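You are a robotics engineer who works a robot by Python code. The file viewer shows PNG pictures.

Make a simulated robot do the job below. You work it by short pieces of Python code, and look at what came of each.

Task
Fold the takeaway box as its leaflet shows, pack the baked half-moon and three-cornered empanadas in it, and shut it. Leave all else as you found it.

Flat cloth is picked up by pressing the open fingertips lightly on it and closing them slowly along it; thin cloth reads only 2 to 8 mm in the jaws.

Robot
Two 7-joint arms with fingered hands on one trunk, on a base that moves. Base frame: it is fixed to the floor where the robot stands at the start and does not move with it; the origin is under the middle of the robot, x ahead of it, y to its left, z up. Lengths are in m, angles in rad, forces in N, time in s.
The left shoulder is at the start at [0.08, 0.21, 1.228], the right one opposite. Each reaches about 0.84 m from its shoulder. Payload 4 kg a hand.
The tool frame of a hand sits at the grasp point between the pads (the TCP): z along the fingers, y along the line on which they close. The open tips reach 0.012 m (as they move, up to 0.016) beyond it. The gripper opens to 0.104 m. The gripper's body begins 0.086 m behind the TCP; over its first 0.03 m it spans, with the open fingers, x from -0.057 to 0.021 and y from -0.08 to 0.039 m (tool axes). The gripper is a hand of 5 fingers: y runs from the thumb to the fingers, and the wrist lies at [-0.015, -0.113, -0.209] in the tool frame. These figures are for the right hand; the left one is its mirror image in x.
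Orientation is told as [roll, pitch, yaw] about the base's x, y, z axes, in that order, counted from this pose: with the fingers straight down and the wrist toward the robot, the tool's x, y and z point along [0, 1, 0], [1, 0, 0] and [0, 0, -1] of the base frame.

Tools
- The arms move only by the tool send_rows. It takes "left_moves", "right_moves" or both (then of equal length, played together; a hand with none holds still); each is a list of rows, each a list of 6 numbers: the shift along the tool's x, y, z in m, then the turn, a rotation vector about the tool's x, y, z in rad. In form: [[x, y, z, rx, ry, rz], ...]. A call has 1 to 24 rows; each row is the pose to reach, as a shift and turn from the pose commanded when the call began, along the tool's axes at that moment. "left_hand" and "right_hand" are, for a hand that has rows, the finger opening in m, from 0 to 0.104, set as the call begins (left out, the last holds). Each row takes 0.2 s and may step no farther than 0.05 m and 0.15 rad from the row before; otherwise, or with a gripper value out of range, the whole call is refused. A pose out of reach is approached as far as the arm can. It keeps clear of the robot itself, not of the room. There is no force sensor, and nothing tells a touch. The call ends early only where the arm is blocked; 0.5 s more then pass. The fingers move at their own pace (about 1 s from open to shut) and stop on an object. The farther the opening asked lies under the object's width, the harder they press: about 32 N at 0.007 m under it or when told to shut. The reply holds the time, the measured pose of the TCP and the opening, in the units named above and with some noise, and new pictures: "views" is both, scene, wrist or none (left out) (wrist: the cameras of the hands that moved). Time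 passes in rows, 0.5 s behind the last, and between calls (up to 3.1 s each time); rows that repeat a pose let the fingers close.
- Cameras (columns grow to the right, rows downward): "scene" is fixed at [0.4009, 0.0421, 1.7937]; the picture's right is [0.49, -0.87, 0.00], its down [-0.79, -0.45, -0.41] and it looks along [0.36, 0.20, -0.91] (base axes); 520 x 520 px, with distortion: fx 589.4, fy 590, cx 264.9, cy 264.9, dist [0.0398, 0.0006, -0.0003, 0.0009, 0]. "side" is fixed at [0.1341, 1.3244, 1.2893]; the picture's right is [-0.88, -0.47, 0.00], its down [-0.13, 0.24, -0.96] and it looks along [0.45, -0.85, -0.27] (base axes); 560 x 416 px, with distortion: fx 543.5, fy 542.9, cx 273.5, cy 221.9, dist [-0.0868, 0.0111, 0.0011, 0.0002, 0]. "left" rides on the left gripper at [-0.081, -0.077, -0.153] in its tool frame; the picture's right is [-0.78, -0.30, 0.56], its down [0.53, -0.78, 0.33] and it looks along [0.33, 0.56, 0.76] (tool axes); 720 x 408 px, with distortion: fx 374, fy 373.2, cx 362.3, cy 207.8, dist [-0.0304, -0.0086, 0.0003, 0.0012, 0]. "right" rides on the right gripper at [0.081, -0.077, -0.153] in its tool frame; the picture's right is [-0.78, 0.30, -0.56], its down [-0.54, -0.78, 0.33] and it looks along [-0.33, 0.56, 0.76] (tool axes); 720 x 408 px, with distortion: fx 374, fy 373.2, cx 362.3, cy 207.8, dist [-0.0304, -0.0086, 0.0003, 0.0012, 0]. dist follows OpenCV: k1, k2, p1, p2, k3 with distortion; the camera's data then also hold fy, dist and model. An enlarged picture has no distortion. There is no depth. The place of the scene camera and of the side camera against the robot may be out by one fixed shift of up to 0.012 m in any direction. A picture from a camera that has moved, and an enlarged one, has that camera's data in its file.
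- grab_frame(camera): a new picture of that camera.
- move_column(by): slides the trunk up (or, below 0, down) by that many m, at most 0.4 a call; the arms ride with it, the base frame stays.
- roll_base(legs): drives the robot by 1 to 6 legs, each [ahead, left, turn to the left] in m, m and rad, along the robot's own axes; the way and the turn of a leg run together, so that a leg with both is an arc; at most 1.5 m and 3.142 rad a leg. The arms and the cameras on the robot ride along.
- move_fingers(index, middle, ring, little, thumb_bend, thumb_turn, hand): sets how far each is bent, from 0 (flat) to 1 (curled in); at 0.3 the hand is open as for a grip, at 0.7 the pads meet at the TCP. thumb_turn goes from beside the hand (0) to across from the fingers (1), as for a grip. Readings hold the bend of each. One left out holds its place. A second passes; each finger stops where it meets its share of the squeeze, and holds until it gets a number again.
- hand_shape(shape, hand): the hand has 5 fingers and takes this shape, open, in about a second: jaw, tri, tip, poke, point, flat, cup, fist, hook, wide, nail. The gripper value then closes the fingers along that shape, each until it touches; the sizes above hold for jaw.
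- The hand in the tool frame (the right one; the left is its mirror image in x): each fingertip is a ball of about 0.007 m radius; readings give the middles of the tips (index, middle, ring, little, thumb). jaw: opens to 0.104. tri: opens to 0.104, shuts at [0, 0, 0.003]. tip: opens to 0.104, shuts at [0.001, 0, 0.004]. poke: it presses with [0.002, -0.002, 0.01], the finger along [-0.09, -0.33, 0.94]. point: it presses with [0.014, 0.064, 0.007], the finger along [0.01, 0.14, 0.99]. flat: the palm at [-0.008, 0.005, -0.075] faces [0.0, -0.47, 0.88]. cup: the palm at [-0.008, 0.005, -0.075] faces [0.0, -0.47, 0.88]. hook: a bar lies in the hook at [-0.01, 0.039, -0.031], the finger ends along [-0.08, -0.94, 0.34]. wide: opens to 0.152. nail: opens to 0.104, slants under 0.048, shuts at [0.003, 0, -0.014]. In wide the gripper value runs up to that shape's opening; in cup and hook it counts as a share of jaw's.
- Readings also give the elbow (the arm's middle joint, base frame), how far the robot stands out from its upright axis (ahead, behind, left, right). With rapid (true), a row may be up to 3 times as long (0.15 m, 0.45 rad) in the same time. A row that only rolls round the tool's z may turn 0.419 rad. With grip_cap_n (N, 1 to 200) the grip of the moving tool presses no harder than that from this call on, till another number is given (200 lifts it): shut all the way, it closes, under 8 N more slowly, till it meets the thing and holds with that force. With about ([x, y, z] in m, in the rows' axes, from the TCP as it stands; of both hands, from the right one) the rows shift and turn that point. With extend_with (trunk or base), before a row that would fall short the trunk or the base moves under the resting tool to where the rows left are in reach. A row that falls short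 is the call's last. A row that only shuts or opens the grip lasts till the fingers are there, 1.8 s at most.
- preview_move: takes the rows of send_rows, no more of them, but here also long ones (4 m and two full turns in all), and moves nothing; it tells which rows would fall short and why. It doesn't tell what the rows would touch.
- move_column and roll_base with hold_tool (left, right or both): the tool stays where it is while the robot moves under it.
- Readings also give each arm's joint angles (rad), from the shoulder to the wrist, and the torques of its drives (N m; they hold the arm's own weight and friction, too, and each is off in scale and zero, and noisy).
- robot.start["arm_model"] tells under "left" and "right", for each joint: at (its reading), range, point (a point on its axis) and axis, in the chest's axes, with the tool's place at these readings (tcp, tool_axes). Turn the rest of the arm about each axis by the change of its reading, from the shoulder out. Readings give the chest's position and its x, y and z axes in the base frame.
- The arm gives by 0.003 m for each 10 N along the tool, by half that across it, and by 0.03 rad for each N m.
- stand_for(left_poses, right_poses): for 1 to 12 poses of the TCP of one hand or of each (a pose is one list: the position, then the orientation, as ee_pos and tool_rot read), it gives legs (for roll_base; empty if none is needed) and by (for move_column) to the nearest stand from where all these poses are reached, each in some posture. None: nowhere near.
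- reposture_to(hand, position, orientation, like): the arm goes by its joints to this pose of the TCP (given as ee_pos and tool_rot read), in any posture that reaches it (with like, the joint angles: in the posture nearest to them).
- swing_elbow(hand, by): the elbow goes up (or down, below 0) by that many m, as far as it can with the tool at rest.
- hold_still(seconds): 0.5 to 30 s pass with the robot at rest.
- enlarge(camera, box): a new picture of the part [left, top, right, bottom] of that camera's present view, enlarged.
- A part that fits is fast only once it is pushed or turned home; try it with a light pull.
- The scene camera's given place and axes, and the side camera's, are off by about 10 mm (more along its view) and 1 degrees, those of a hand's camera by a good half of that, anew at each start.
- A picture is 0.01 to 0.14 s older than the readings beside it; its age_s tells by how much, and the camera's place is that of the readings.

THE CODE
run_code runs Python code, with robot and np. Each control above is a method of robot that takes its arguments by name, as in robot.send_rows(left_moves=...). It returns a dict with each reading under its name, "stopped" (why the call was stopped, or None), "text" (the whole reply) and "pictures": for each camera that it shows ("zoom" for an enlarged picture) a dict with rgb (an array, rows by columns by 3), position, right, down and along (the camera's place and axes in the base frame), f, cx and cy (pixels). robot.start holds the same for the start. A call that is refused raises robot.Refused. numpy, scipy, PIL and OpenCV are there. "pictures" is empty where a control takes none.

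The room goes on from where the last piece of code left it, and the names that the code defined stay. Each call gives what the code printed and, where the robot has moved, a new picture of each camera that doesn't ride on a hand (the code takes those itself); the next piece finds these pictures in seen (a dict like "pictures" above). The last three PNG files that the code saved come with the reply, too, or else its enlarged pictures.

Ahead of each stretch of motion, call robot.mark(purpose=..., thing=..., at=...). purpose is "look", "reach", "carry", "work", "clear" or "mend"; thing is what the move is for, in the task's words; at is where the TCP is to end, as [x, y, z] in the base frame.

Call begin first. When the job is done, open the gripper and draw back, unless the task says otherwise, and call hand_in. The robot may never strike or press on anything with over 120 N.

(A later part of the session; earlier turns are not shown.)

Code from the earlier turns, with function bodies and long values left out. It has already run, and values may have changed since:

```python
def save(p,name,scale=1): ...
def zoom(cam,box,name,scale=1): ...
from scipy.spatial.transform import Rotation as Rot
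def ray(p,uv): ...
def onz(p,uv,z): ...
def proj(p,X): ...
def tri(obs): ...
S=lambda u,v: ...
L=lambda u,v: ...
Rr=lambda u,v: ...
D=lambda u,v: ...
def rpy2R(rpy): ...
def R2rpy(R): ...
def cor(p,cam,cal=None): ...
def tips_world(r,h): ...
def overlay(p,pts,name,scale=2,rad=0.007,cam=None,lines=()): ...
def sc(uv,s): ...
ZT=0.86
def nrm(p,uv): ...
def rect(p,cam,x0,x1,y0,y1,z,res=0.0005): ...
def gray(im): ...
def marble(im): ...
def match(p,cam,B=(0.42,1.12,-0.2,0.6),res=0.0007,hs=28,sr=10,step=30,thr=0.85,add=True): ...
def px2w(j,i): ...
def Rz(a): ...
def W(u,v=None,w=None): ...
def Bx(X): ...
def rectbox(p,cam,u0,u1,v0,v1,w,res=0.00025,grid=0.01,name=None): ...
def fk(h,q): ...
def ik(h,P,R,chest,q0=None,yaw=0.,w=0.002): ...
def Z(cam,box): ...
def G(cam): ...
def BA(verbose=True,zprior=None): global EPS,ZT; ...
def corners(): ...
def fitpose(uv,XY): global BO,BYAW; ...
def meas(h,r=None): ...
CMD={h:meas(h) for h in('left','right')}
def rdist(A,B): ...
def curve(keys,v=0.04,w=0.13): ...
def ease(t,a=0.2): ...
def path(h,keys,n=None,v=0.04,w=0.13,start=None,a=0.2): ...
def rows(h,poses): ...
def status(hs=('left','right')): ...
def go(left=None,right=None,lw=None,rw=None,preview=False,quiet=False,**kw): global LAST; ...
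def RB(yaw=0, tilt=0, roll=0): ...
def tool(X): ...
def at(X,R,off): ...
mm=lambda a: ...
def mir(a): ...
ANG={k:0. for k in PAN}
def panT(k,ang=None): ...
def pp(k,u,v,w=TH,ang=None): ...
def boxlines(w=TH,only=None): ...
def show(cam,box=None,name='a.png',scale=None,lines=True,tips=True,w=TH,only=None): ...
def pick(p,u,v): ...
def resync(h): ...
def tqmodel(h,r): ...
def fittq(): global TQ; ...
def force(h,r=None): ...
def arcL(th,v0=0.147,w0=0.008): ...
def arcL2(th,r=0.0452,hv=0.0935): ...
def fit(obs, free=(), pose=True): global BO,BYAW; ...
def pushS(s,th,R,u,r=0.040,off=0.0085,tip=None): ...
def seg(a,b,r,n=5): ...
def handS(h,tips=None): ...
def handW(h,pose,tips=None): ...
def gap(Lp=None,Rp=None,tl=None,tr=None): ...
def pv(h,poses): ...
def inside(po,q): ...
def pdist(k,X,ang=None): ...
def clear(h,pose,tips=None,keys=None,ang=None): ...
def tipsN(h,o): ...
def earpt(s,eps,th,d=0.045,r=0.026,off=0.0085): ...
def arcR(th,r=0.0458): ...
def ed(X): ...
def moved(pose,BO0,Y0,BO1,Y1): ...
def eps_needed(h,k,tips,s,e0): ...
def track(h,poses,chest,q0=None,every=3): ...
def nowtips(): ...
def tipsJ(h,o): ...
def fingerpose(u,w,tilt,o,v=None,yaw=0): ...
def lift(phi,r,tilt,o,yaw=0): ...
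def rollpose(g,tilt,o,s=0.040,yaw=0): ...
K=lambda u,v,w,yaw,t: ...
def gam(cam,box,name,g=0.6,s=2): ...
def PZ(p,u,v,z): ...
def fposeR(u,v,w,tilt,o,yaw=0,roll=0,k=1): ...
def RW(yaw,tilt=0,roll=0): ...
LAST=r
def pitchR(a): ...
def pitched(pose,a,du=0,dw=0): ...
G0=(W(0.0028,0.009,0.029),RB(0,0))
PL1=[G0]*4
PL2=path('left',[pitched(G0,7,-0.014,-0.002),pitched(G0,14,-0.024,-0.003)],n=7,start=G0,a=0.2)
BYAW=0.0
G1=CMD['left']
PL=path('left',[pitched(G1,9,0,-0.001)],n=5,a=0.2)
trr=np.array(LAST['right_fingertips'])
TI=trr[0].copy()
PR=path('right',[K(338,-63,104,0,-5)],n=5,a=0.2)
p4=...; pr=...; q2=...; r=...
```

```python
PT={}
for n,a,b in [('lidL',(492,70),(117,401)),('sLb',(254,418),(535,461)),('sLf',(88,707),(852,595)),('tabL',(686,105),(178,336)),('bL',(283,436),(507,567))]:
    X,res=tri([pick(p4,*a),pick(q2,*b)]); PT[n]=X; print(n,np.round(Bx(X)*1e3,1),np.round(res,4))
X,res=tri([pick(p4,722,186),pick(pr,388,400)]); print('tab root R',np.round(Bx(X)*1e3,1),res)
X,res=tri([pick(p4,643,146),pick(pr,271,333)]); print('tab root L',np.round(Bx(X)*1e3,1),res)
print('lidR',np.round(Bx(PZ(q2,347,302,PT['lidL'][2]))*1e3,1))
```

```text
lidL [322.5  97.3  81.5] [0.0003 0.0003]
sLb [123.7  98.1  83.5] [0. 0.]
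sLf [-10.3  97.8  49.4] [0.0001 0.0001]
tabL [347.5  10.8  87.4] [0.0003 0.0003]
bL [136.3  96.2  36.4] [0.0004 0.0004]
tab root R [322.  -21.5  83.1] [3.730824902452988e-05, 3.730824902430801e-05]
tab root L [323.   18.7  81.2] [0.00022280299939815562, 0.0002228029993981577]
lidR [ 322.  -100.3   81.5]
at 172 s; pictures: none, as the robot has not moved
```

```python
PR=path('right',[K(335,-63,80,0,-7),K(331,-63,67,0,-8),K(317,-63,67.5,0,-8),K(315,-63,70.5,0,-8)],v=0.011,a=0.2)
for p in PR: print(np.round(Bx(trr[[0,4]]@p[1].T+p[0])*1e3,1).tolist())
r=go(right=PR,preview=True)
if 'fall short' not in r['text']:
    robot.mark(purpose='reach',thing='lid of the takeaway box',at=[float(x) for x in PR[-1][0]])
    r=go(right=PR)
    q2=show('side',[210,180,300,250],'a.png',lines=False)
    pr=show('right',None,'b.png',lines=False)
```

```text
[[337.9, -63.0, 100.4], [269.8, -63.7, 105.6]]
[[336.9, -63.0, 91.2], [268.9, -63.7, 97.2]]
[[335.3, -63.0, 81.5], [267.3, -63.7, 88.5]]
[[333.0, -63.0, 70.1], [265.2, -63.7, 78.2]]
[[327.1, -63.0, 67.0], [259.3, -63.7, 75.4]]
[[317.0, -63.0, 67.5], [249.2, -63.7, 75.8]]
[[315.0, -63.0, 70.5], [247.2, -63.7, 78.8]]
7 rows: every row is in reach
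right fingertips at the last pose, as now bent (base frame): [[0.826, 0.118, 0.922], [0.831, 0.103, 0.919], [0.831, 0.087, 0.922], [0.833, 0.077, 0.98], [0.759, 0.118, 0.929]]
left box [-7.1 12.7 26.7] dev mm [-3.4  1.8  1.6] rot [ 0.003  0.006 -0.006] w 0.0087 tips(box) [[2.8, 9.3, 27.7], [-16.2, 14.3, 21.0]] tq [0.2, -2.37, -0.84, 4.8, -0.53, 0.28, -0.09]
right box [321.6 -67.3  63.6] dev mm [-0.1  0.3  1.6] rot [-0.001 -0.004 -0.001] w 0.0526 tips(box) [[314.9, -62.7, 72.0], [247.0, -63.3, 80.1]] tq [-0.44, 18.03, 0.75, 5.24, -0.12, 0.48, -0.08]
at 174 s; pictures: scene, side, a.png, b.png
```

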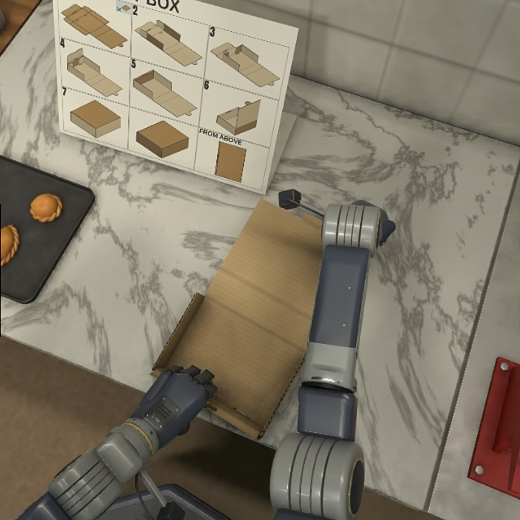

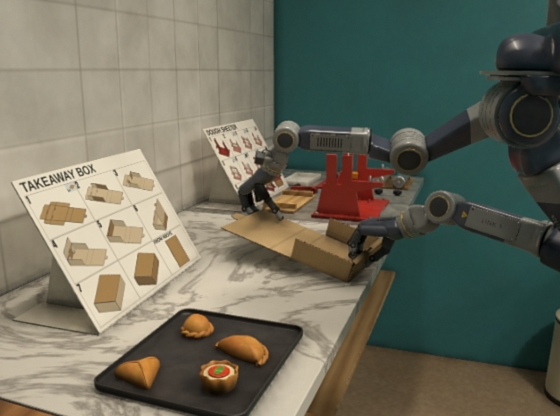

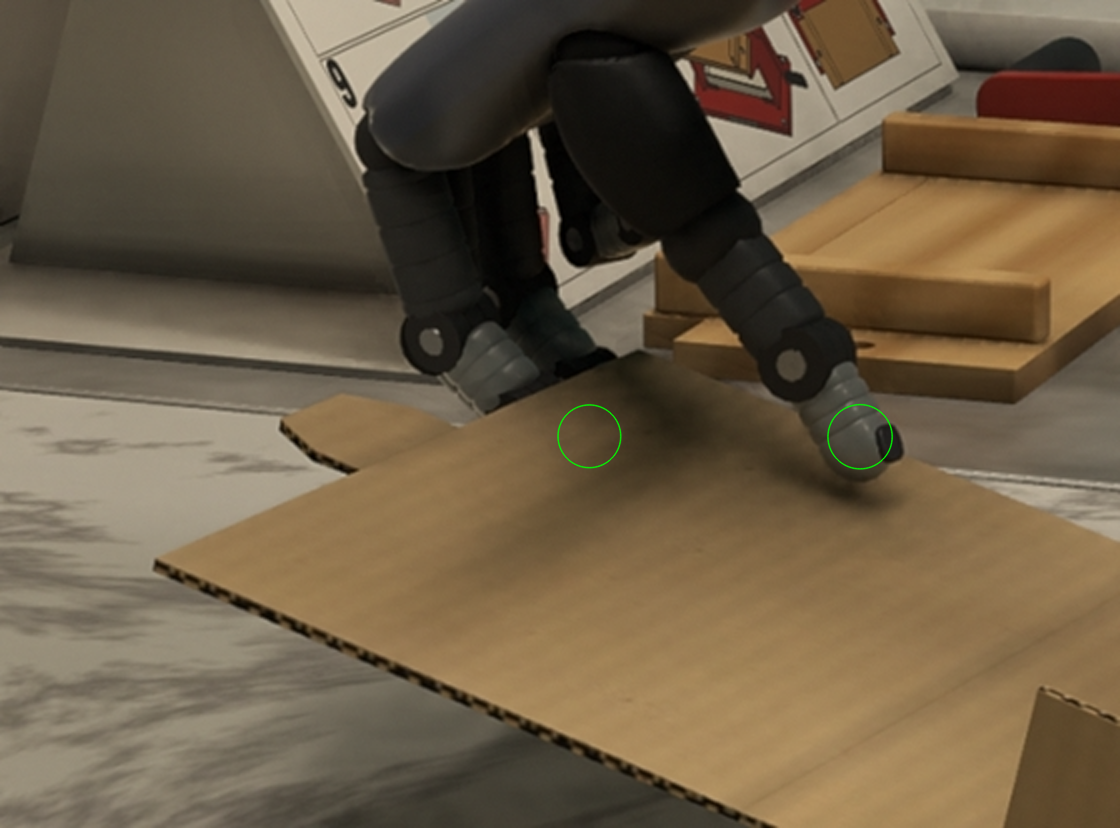

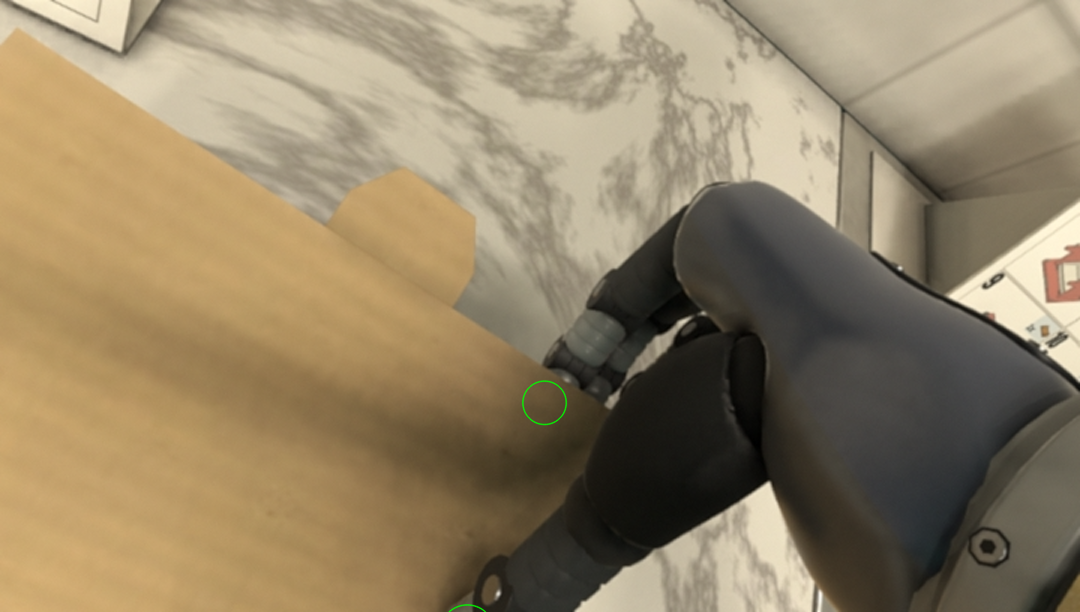

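```python
VH=0.02
def lidtip(T,r,n=0.0086):
    t=np.radians(T); return 0.1425+r*np.cos(t)+n*np.sin(t),0.0015+r*np.sin(t)-n*np.cos(t)
def hookpose(T,r,tilt,roll,v=-0.063):
    u,w=lidtip(T,r); return at(W(u,v,w),RB(0,tilt,roll),TI)
L0=CMD['left']
La=[L0]+path('left',[fingerpose(0.058,0.056,18,0.104,v=0.015,yaw=-6),fingerpose(0.084,0.046,4,0.104,yaw=-2),fingerpose(0.087,0.034,-2,0.104)],n=7,a=0.15)
Lb=path('left',[fingerpose(0.090,0.016,-6,0.104),fingerpose(0.091,0.0035,-7,0.104)],n=5,start=La[-1],a=0.1)
R0=CMD['right']
Ra=[R0]*len(La); Rb=path('right',[hookpose(25,0.179,-8,0)],n=4,a=0.1); Rb+=[Rb[-1]]
Rc=path('right',[hookpose(40,0.178,-7,6),hookpose(56,0.177,-5,16),hookpose(73,0.175,-2,27),hookpose(89,0.173,0,35)],n=11,start=Rb[-1],a=0.18)
PL=La+Lb; PR=Ra+Rb+Rc; t104=tipsJ('left',0.104)
for p in PL: print(np.round(Bx(t104[[0,4]]@p[1].T+p[0])*1e3).tolist())
print(gap(PL,PR,t104,trr),len(PR))
r=go(left=PL,right=PR,preview=True)
if 'fall short' not in r['text']:
    robot.mark(purpose='work',thing='back wall and lid of the takeaway box (fold up)',at=[float(x) for x in PR[-1][0]])
    r=go(left=PL,right=PR,lw=0.104)
    print(force('left'),force('right'))
    ANG.update(back=89,lid=0)
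    p4=show('scene',[130,180,410,460],'a.png')
    q2=show('side',[230,130,410,300],'b.png')
```

```text
Traceback (most recent call last):
  File "code120", line 10, in <module>
    Ra=[R0]*len(La); Rb=path('right',[hookpose(25,0.179,-8,0)],n=4,a=0.1); Rb+=[Rb[-1]]
                                      ~~~~~~~~^^^^^^^^^^^^^^^
  File "code120", line 5, in hookpose
    u,w=lidtip(T,r); return at(W(u,v,w),RB(0,tilt,roll),TI)
                                        ~~^^^^^^^^^^^^^
  File "code18", line 55, in RB
    return Rz(BYAW+np.radians(yaw))@rpy2R([np.radians(roll),0,0]).dot(np.eye(3)) if tilt==0 else Rz(BYAW+np.radians(yaw))@rpy2R([np.radians(roll),-np.radians(tilt),0])
                                                                                                                          ~~~~~^^^^^^^^^^^^^^^^^^^^^^^^^^^^^^^^^^^^^^^^
  File "code9", line 4, in rpy2R
    def rpy2R(rpy): return Rot.from_euler('xyz',rpy).as_matrix()@R0
                           ~~~~~~~~~~~~~~~~~~~~~~~~~~~~~~~~~~~~~^~~
ValueError: setting an array element with a sequence. The requested array has an inhomogeneous shape after 2 dimensions. The detected shape was (2, 3) + inhomogeneous part.
at 174 s; pictures: none, as the robot has not moved
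```

```python
R0=np.array([[0,1,0],[1,0,0],[0,0,-1.]])
import types
used=set()
for k,f in list(globals().items()):
    if isinstance(f,types.FunctionType) and f.__globals__ is globals():
        st=[f.__code__]
        while st:
            c=st.pop(); used|=set(c.co_names); st+=[x for x in c.co_consts if isinstance(x,types.CodeType)]
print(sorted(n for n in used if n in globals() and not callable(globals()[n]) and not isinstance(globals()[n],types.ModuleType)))
print(np.round(meas('right')[1]-CMD['right'][1],3))
Ra=[CMD['right']]*len(La); Rb=path('right',[hookpose(25,0.179,-8,0)],n=4,a=0.1); Rb+=[Rb[-1]]
Rc=path('right',[hookpose(40,0.178,-7,6),hookpose(56,0.177,-5,16),hookpose(73,0.175,-2,27),hookpose(89,0.173,0,35)],n=11,start=Rb[-1],a=0.18)
PL=La+Lb; PR=Ra+Rb+Rc; t104=tipsJ('left',0.104)
for p in PL: print(np.round(Bx(t104[[0,4]]@p[1].T+p[0])*1e3).tolist())
for p in PR[7:]: print(np.round(Bx(trr[[0,4]]@p[1].T+p[0])*1e3).tolist())
print(gap(PL,PR,t104,trr),len(PR))
r=go(left=PL,right=PR,preview=True)
```

```text
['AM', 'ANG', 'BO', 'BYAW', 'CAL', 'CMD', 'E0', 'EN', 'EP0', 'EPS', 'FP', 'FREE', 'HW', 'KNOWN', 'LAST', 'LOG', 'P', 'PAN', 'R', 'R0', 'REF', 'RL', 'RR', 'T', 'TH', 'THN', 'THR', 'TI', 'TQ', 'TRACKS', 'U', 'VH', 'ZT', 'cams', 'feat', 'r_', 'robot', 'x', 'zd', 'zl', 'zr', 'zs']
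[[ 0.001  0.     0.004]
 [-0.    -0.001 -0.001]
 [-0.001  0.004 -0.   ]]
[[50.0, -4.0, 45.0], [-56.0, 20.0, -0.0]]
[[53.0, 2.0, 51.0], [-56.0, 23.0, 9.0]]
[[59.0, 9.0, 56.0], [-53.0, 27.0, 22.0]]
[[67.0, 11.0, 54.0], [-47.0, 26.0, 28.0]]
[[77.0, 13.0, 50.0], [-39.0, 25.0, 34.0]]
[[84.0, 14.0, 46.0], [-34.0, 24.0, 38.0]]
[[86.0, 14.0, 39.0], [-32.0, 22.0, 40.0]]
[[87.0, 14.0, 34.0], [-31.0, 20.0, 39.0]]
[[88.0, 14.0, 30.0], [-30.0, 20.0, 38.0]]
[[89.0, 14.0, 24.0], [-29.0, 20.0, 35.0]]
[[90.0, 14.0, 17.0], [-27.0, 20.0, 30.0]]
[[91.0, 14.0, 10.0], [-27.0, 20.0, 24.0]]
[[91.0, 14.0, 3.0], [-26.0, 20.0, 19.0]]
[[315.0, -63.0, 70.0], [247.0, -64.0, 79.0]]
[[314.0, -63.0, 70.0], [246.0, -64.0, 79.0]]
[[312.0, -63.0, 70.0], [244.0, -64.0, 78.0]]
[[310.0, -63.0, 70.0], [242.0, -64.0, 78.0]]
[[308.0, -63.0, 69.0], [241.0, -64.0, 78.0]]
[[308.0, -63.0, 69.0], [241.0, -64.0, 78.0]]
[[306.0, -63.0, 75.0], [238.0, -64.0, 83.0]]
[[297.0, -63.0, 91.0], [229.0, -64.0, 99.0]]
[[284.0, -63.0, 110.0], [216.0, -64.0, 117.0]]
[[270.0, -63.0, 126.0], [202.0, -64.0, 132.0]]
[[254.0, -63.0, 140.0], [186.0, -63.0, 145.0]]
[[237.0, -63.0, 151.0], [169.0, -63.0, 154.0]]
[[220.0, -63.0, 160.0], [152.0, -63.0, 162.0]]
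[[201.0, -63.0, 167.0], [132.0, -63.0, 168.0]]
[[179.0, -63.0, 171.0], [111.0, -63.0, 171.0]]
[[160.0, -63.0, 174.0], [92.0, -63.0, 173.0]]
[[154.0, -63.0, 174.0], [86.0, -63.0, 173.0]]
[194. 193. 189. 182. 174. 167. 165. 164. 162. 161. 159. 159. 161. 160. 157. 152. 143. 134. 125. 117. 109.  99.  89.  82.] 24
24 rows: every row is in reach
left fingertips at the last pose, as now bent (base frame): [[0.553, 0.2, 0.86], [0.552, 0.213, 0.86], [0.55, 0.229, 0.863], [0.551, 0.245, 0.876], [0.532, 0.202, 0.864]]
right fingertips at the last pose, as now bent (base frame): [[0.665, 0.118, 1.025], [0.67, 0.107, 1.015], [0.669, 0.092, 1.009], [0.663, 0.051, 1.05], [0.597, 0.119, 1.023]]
at 174 s; pictures: scene, side
```

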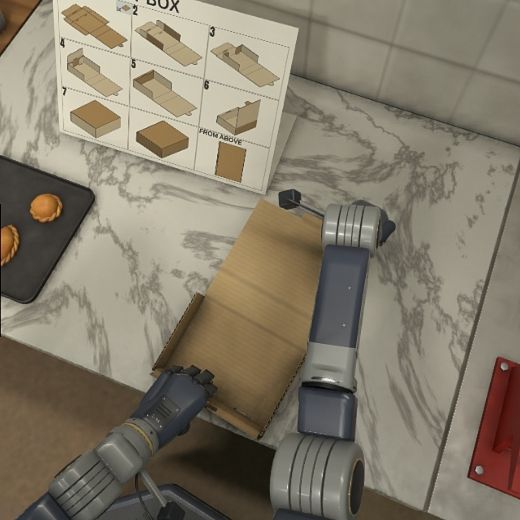

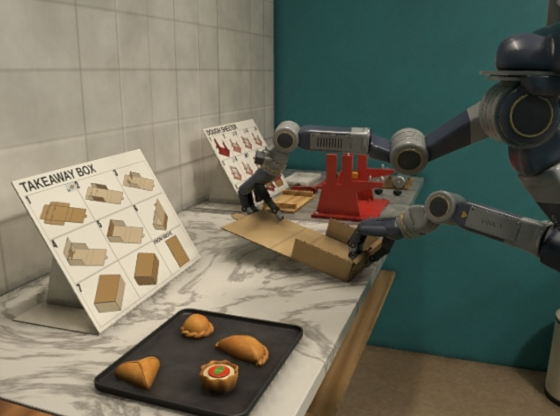

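```python
robot.mark(purpose='work',thing='back wall and lid of the takeaway box (fold up)',at=[float(x) for x in PR[-1][0]])
r=go(left=PL,right=PR,lw=0.104)
print(force('left'),force('right'))
ANG.update(back=89,lid=0)
p4=show('scene',[130,180,410,460],'a.png')
q2=show('side',[230,130,410,300],'b.png')
pr=show('right',None,'c.png')
```

```text
left box [31.7 19.9 20.8] dev mm [-1.2 -0.1  6.7] rot [ 0.004 -0.025  0.001] w 0.0969 tips(box) [[85.4, 15.6, 11.5], [-27.6, 20.2, 25.5]] tq [0.24, -3.98, -0.5, 0.62, 0.2, 0.06, -0.05]
right box [162.2 -60.7 167.2] dev mm [0.3 1.8 1.6] rot [0.001 0.    0.001] w 0.0541 tips(box) [[155.6, -60.1, 174.7], [86.1, -61.1, 174.6]] tq [-0.4, 10.44, 0.56, 4.61, 0.49, 0.85, -0.05]
[-3.3  1.6 15.1] [ 0.5 -0.5  0.7]
at 187 s; pictures: scene, side, a.png, b.png, c.png
```

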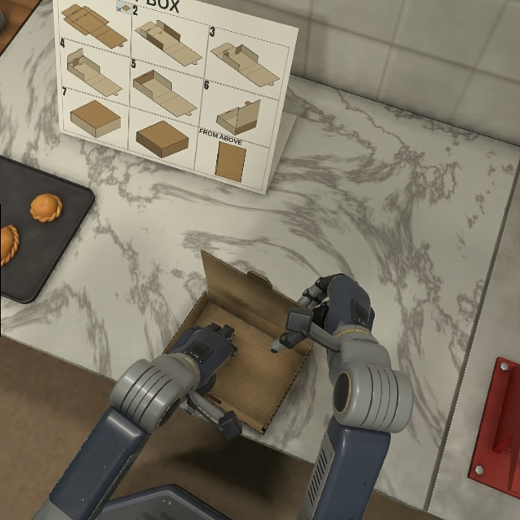

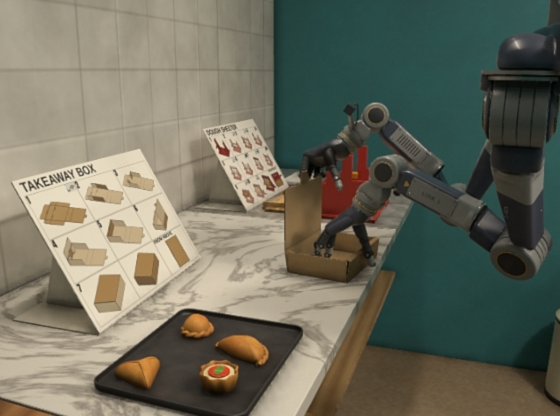

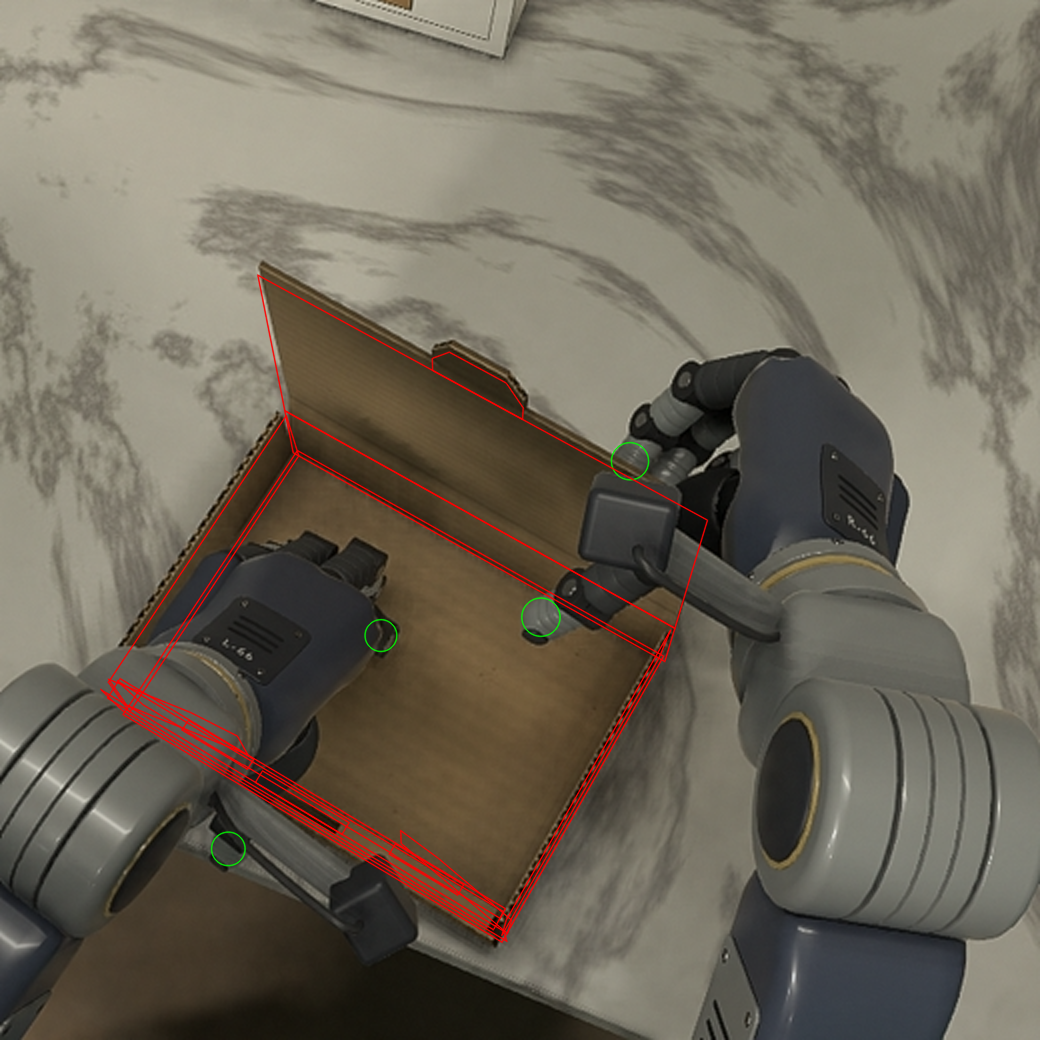

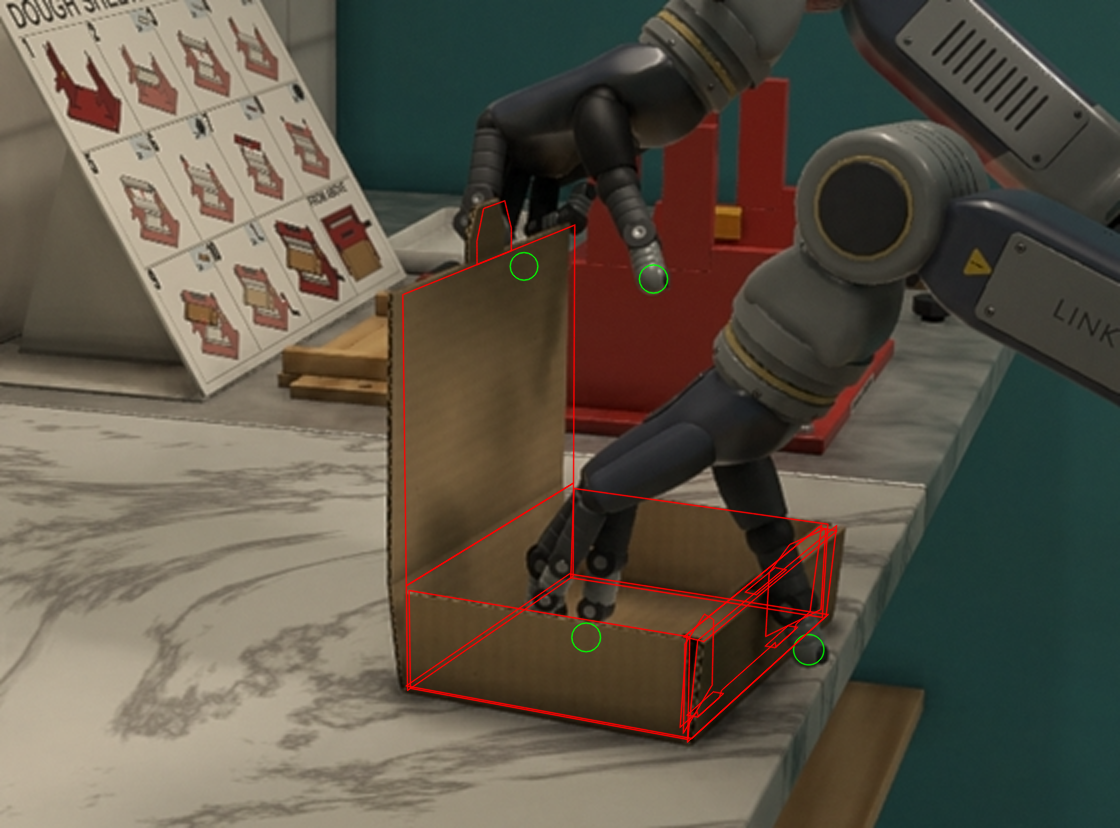

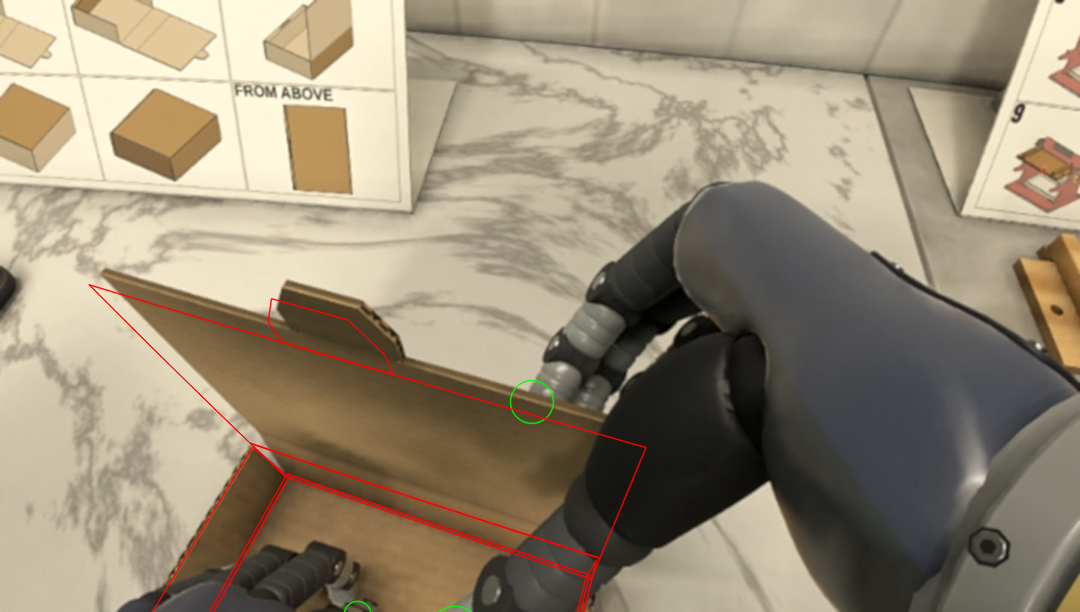

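```python
robot.mark(purpose='work',thing='lid of the takeaway box (hold it for bending its tab)',at=[float(x) for x in CMD['right'][0]])
r=robot.move_fingers(thumb_bend=0.66,middle=0.78,ring=0.78,hand='right'); LAST=r; status()
print(r['right_bend'],r['right_fingertips'],nowtips()['right'])
print(LAST['left_joint angles'],LAST['left_elbow'],LAST['chest position'])
p4=show('scene',[170,220,370,420],'a.png',lines=False)
q2=show('side',[270,140,390,290],'b.png',lines=False)
pr=show('right',None,'c.png',lines=False)
```

```text
left box [33.8 20.3 19.5] dev mm [0.9 0.3 5.4] rot [ 0.002 -0.027 -0.001] w 0.0977 tips(box) [[87.6, 15.9, 10.3], [-25.5, 20.8, 24.1]] tq [0.1, -3.92, -0.45, 0.94, 0.14, -0.67, -0.06]
right box [162.6 -61.1 167.5] dev mm [0.7 1.4 1.9] rot [-0.001  0.001  0.003] w 0.0037 tips(box) [[156.3, -59.9, 176.8], [142.0, -56.6, 164.9]] tq [0.09, 11.48, 0.7, 4.39, 0.54, 0.88, 0.08]
[0.76, 0.77, 0.77, 1.0, 0.69, 1.0] [[0.0063, -0.0063, -0.0069], [-0.0101, -0.0056, -0.0111], [-0.0252, -0.0065, -0.0146], [-0.0367, -0.0095, -0.0671], [0.0022, -0.0206, 0.0048]] [[ 0.0072 -0.0062 -0.0069]
 [-0.0094 -0.0062 -0.0111]
 [-0.0243 -0.0072 -0.0142]
 [-0.035  -0.0102 -0.0669]
 [ 0.0033 -0.0202  0.0039]]
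[1.581, -0.503, -1.857, 1.838, -0.576, -1.395, 0.099] [0.1768, 0.2355, 0.964] [0.1163, 0.1647, 1.2297]
at 190 s; pictures: scene, side, a.png, b.png, c.png
```

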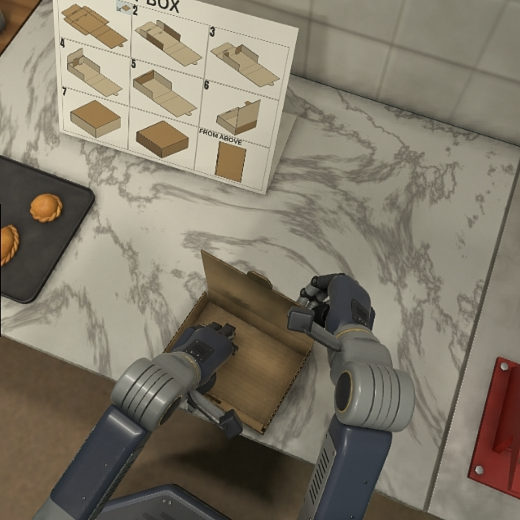

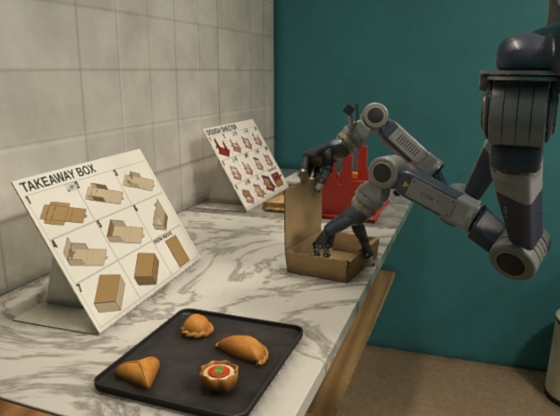

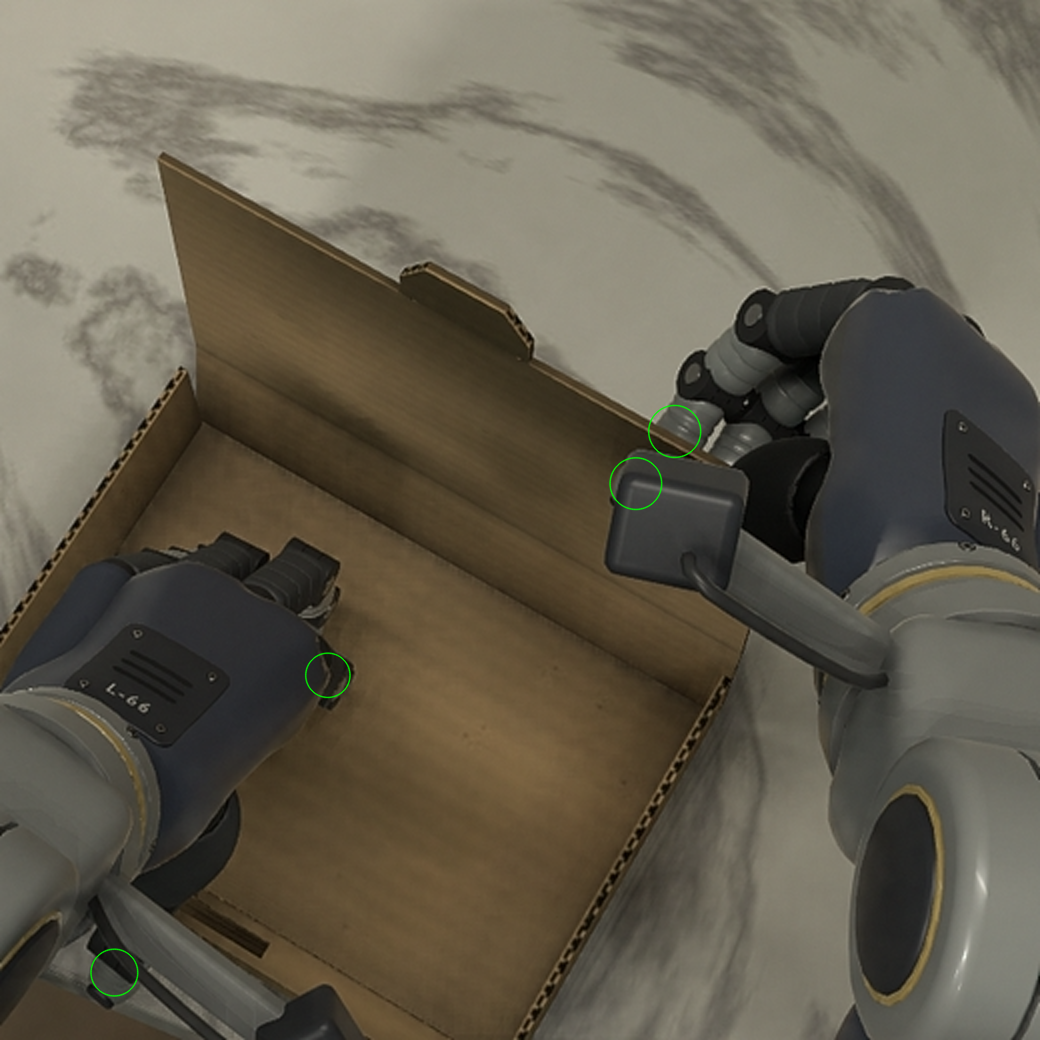

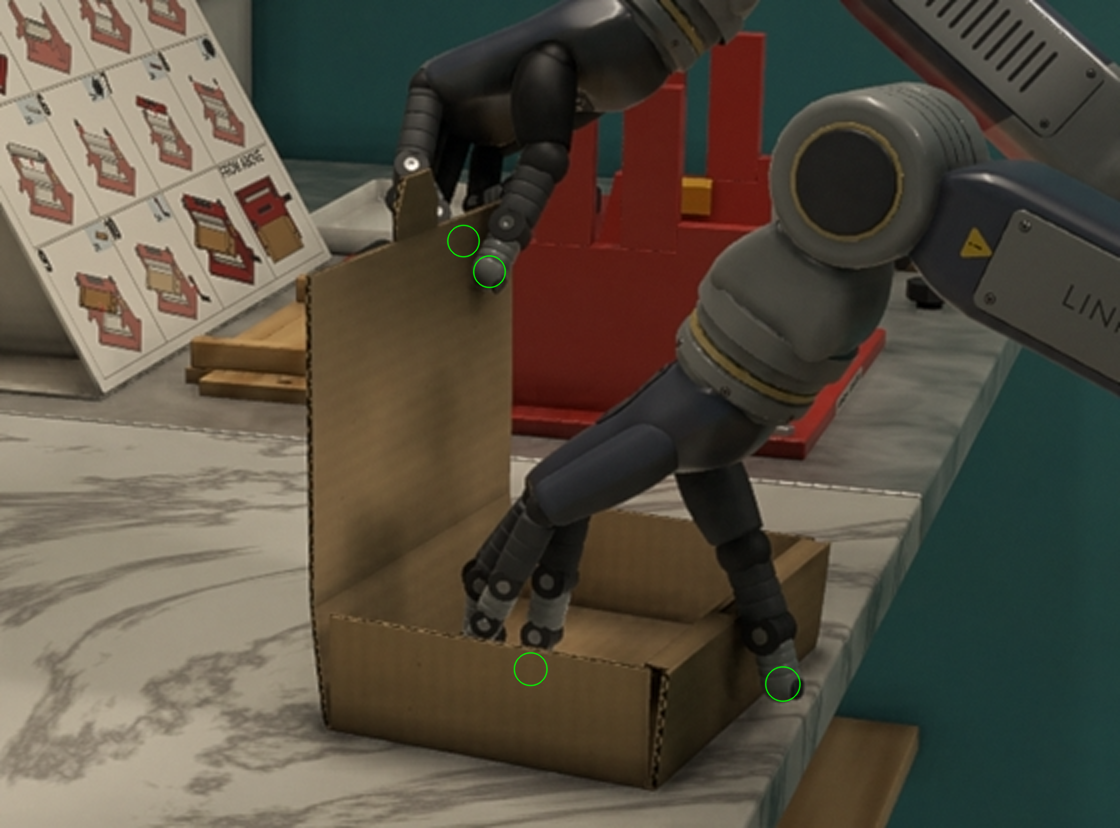

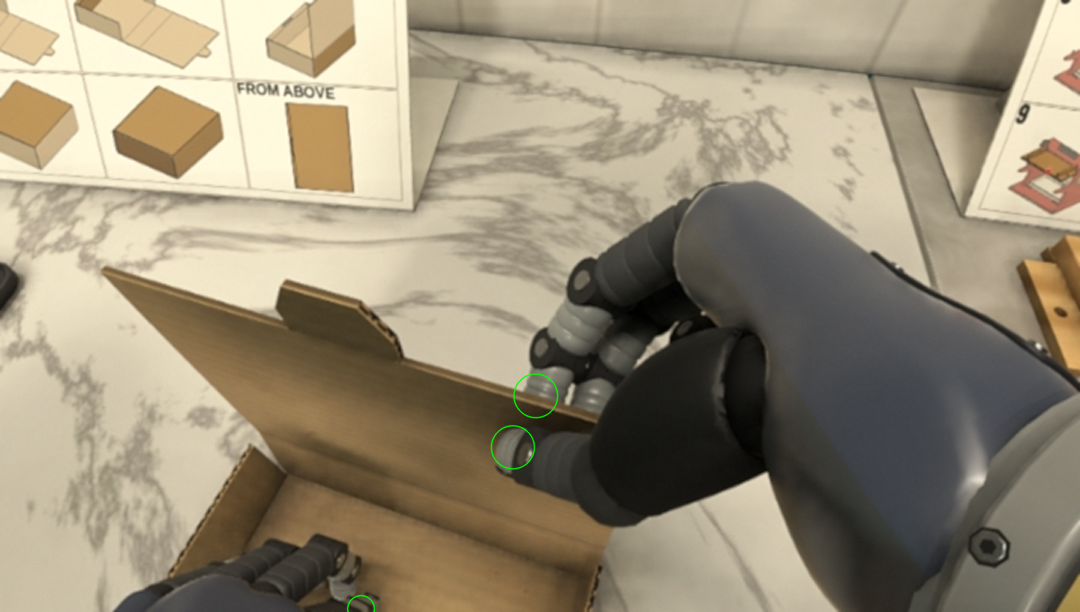

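```python
fit([(p4,{'lidL':(159,160),'sLb':(186,369),'sRb':(724,678),'bL':(204,421),'tabL':(427,269),'tabR':(503,310),'backL':(197,347)}),(q2,{'lidL':(310,278),'sLb':(330,616,0),'sLf':(648,666,0),'frontR':(831,544,0)}),(pr,{'lidL':(102,271),'tabL':(284,286),'tabR':(359,305)})],free=('back','lid'))
TC=Bx(pp('lid',0.3317,0,0.0015)); print(TC)
def tabpt(tau,r=0.017,n=0.0086):
    a=np.radians(ANG['back']+ANG['lid']+tau); return TC+np.array([r*np.cos(a)+n*np.sin(a),0,r*np.sin(a)-n*np.cos(a)])
trr=np.array(LAST['right_fingertips'])
for yaw,roll,tilt in [(0,-20,15),(-15,-15,15),(-20,0,15),(-25,0,15),(-15,0,20),(-10,-10,20)]:
    Rl=RB(yaw,tilt,roll); out=[]; Ps=[]
    for tau in (0,45,90,125,155):
        p=at(W(tabpt(tau)+[0,0.003,0]),Rl,t104[1]); Ps.append(p)
        c=clear('left',p,t104,['tab','lid'],{**ANG,'tab':tau}); out.append((c['tab'],c['lid']))
    print(yaw,roll,tilt,out,gap(Ps,None,t104,trr)); pv('left',Ps)
```

```text
box [0.5098 0.1831 0.8497] -0.61 {'sL': np.float64(87.8), 'sR': np.float64(88.0), 'eL': 98, 'eR': 99, 'front': np.float64(86.3), 'strip': 90, 'inner': 90, 'back': np.float64(81.1), 'lid': np.float64(8.3)} res {'lidL': 1.1, 'sLb': 0.3, 'sRb': 0.4, 'bL': 0.2, 'tabL': 1.4, 'tabR': 0.9, 'backL': 0.7, 'sLf': 1.9, 'frontR': 0.6}
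[0.152  0.     0.1901]
0 -20 15 [(-2.1, 10.9), (0.1, 10.1), (-0.5, 8.9), (-0.8, 9.0), (-0.5, 5.1)] [48. 51. 47. 42. 37.]
left every row is in reach
-15 -15 15 [(-5.4, 11.4), (-0.5, 11.4), (0.1, 6.4), (-2.8, 4.9), (-4.2, -0.1)] [48. 51. 48. 43. 38.]
left left hand would fall short: row 1 (row 1: joint 1, 2 at its end (1 is at the shoulder); short by 0.013 m and 0.035 rad; another posture of the arm reaches the last pose; with extend_with the robot looks for a place from which the rows are in reach)
-20 0 15 [(-6.9, 10.5), (-3.8, 11.6), (0.1, 9.6), (0.1, 4.9), (-3.0, 0.9)] [45. 48. 46. 40. 36.]
left every row is in reach
-25 0 15 [(-7.7, 10.4), (-4.8, 11.6), (0.1, 8.8), (-0.1, 3.6), (-4.2, -0.5)] [46. 49. 47. 41. 37.]
left every row is in reach
-15 0 20 [(-6.6, 10.6), (-2.8, 11.6), (0.1, 10.7), (0.1, 6.7), (-1.4, 2.7)] [45. 47. 45. 40. 35.]
left every row is in reach
-10 -10 20 [(-4.7, 11.4), (-0.5, 11.6), (0.1, 8.9), (-0.3, 6.9), (-1.9, 3.0)] [46. 49. 46. 41. 36.]
left every row is in reach
at 192 s; pictures: scene, side
```

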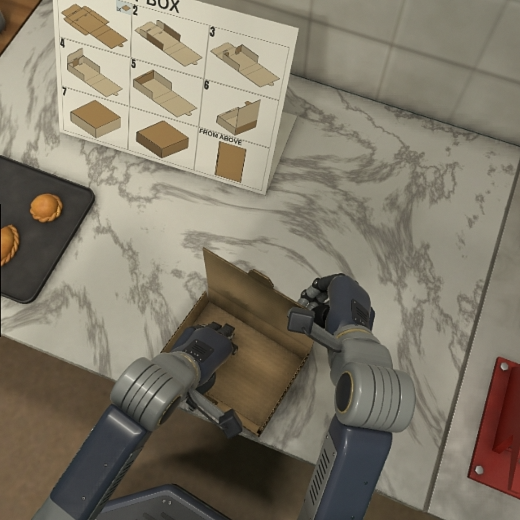

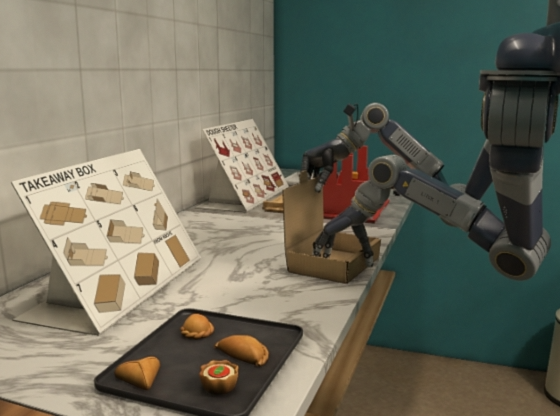

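```python
p4=show('scene',[170,220,370,420],'a.png',lines=False)
q2=show('side',[270,140,390,290],'b.png',lines=False)
pr=show('right',None,'c.png',lines=False)
print(nowtips())
```

```text
{'left': array([[-0.0046,  0.0546,  0.0032],
       [ 0.0124,  0.0577,  0.0038],
       [ 0.0294,  0.0592, -0.0004],
       [ 0.0444,  0.0559, -0.0191],
       [ 0.0014, -0.0565,  0.0007]]), 'right': array([[ 0.0063, -0.0082, -0.0074],
       [-0.0091, -0.0072, -0.0133],
       [-0.0243, -0.0102, -0.0142],
       [-0.035 , -0.0102, -0.0669],
       [ 0.0033, -0.0212,  0.0039]])}
at 196 s; pictures: scene, side, a.png, b.png, c.png
```

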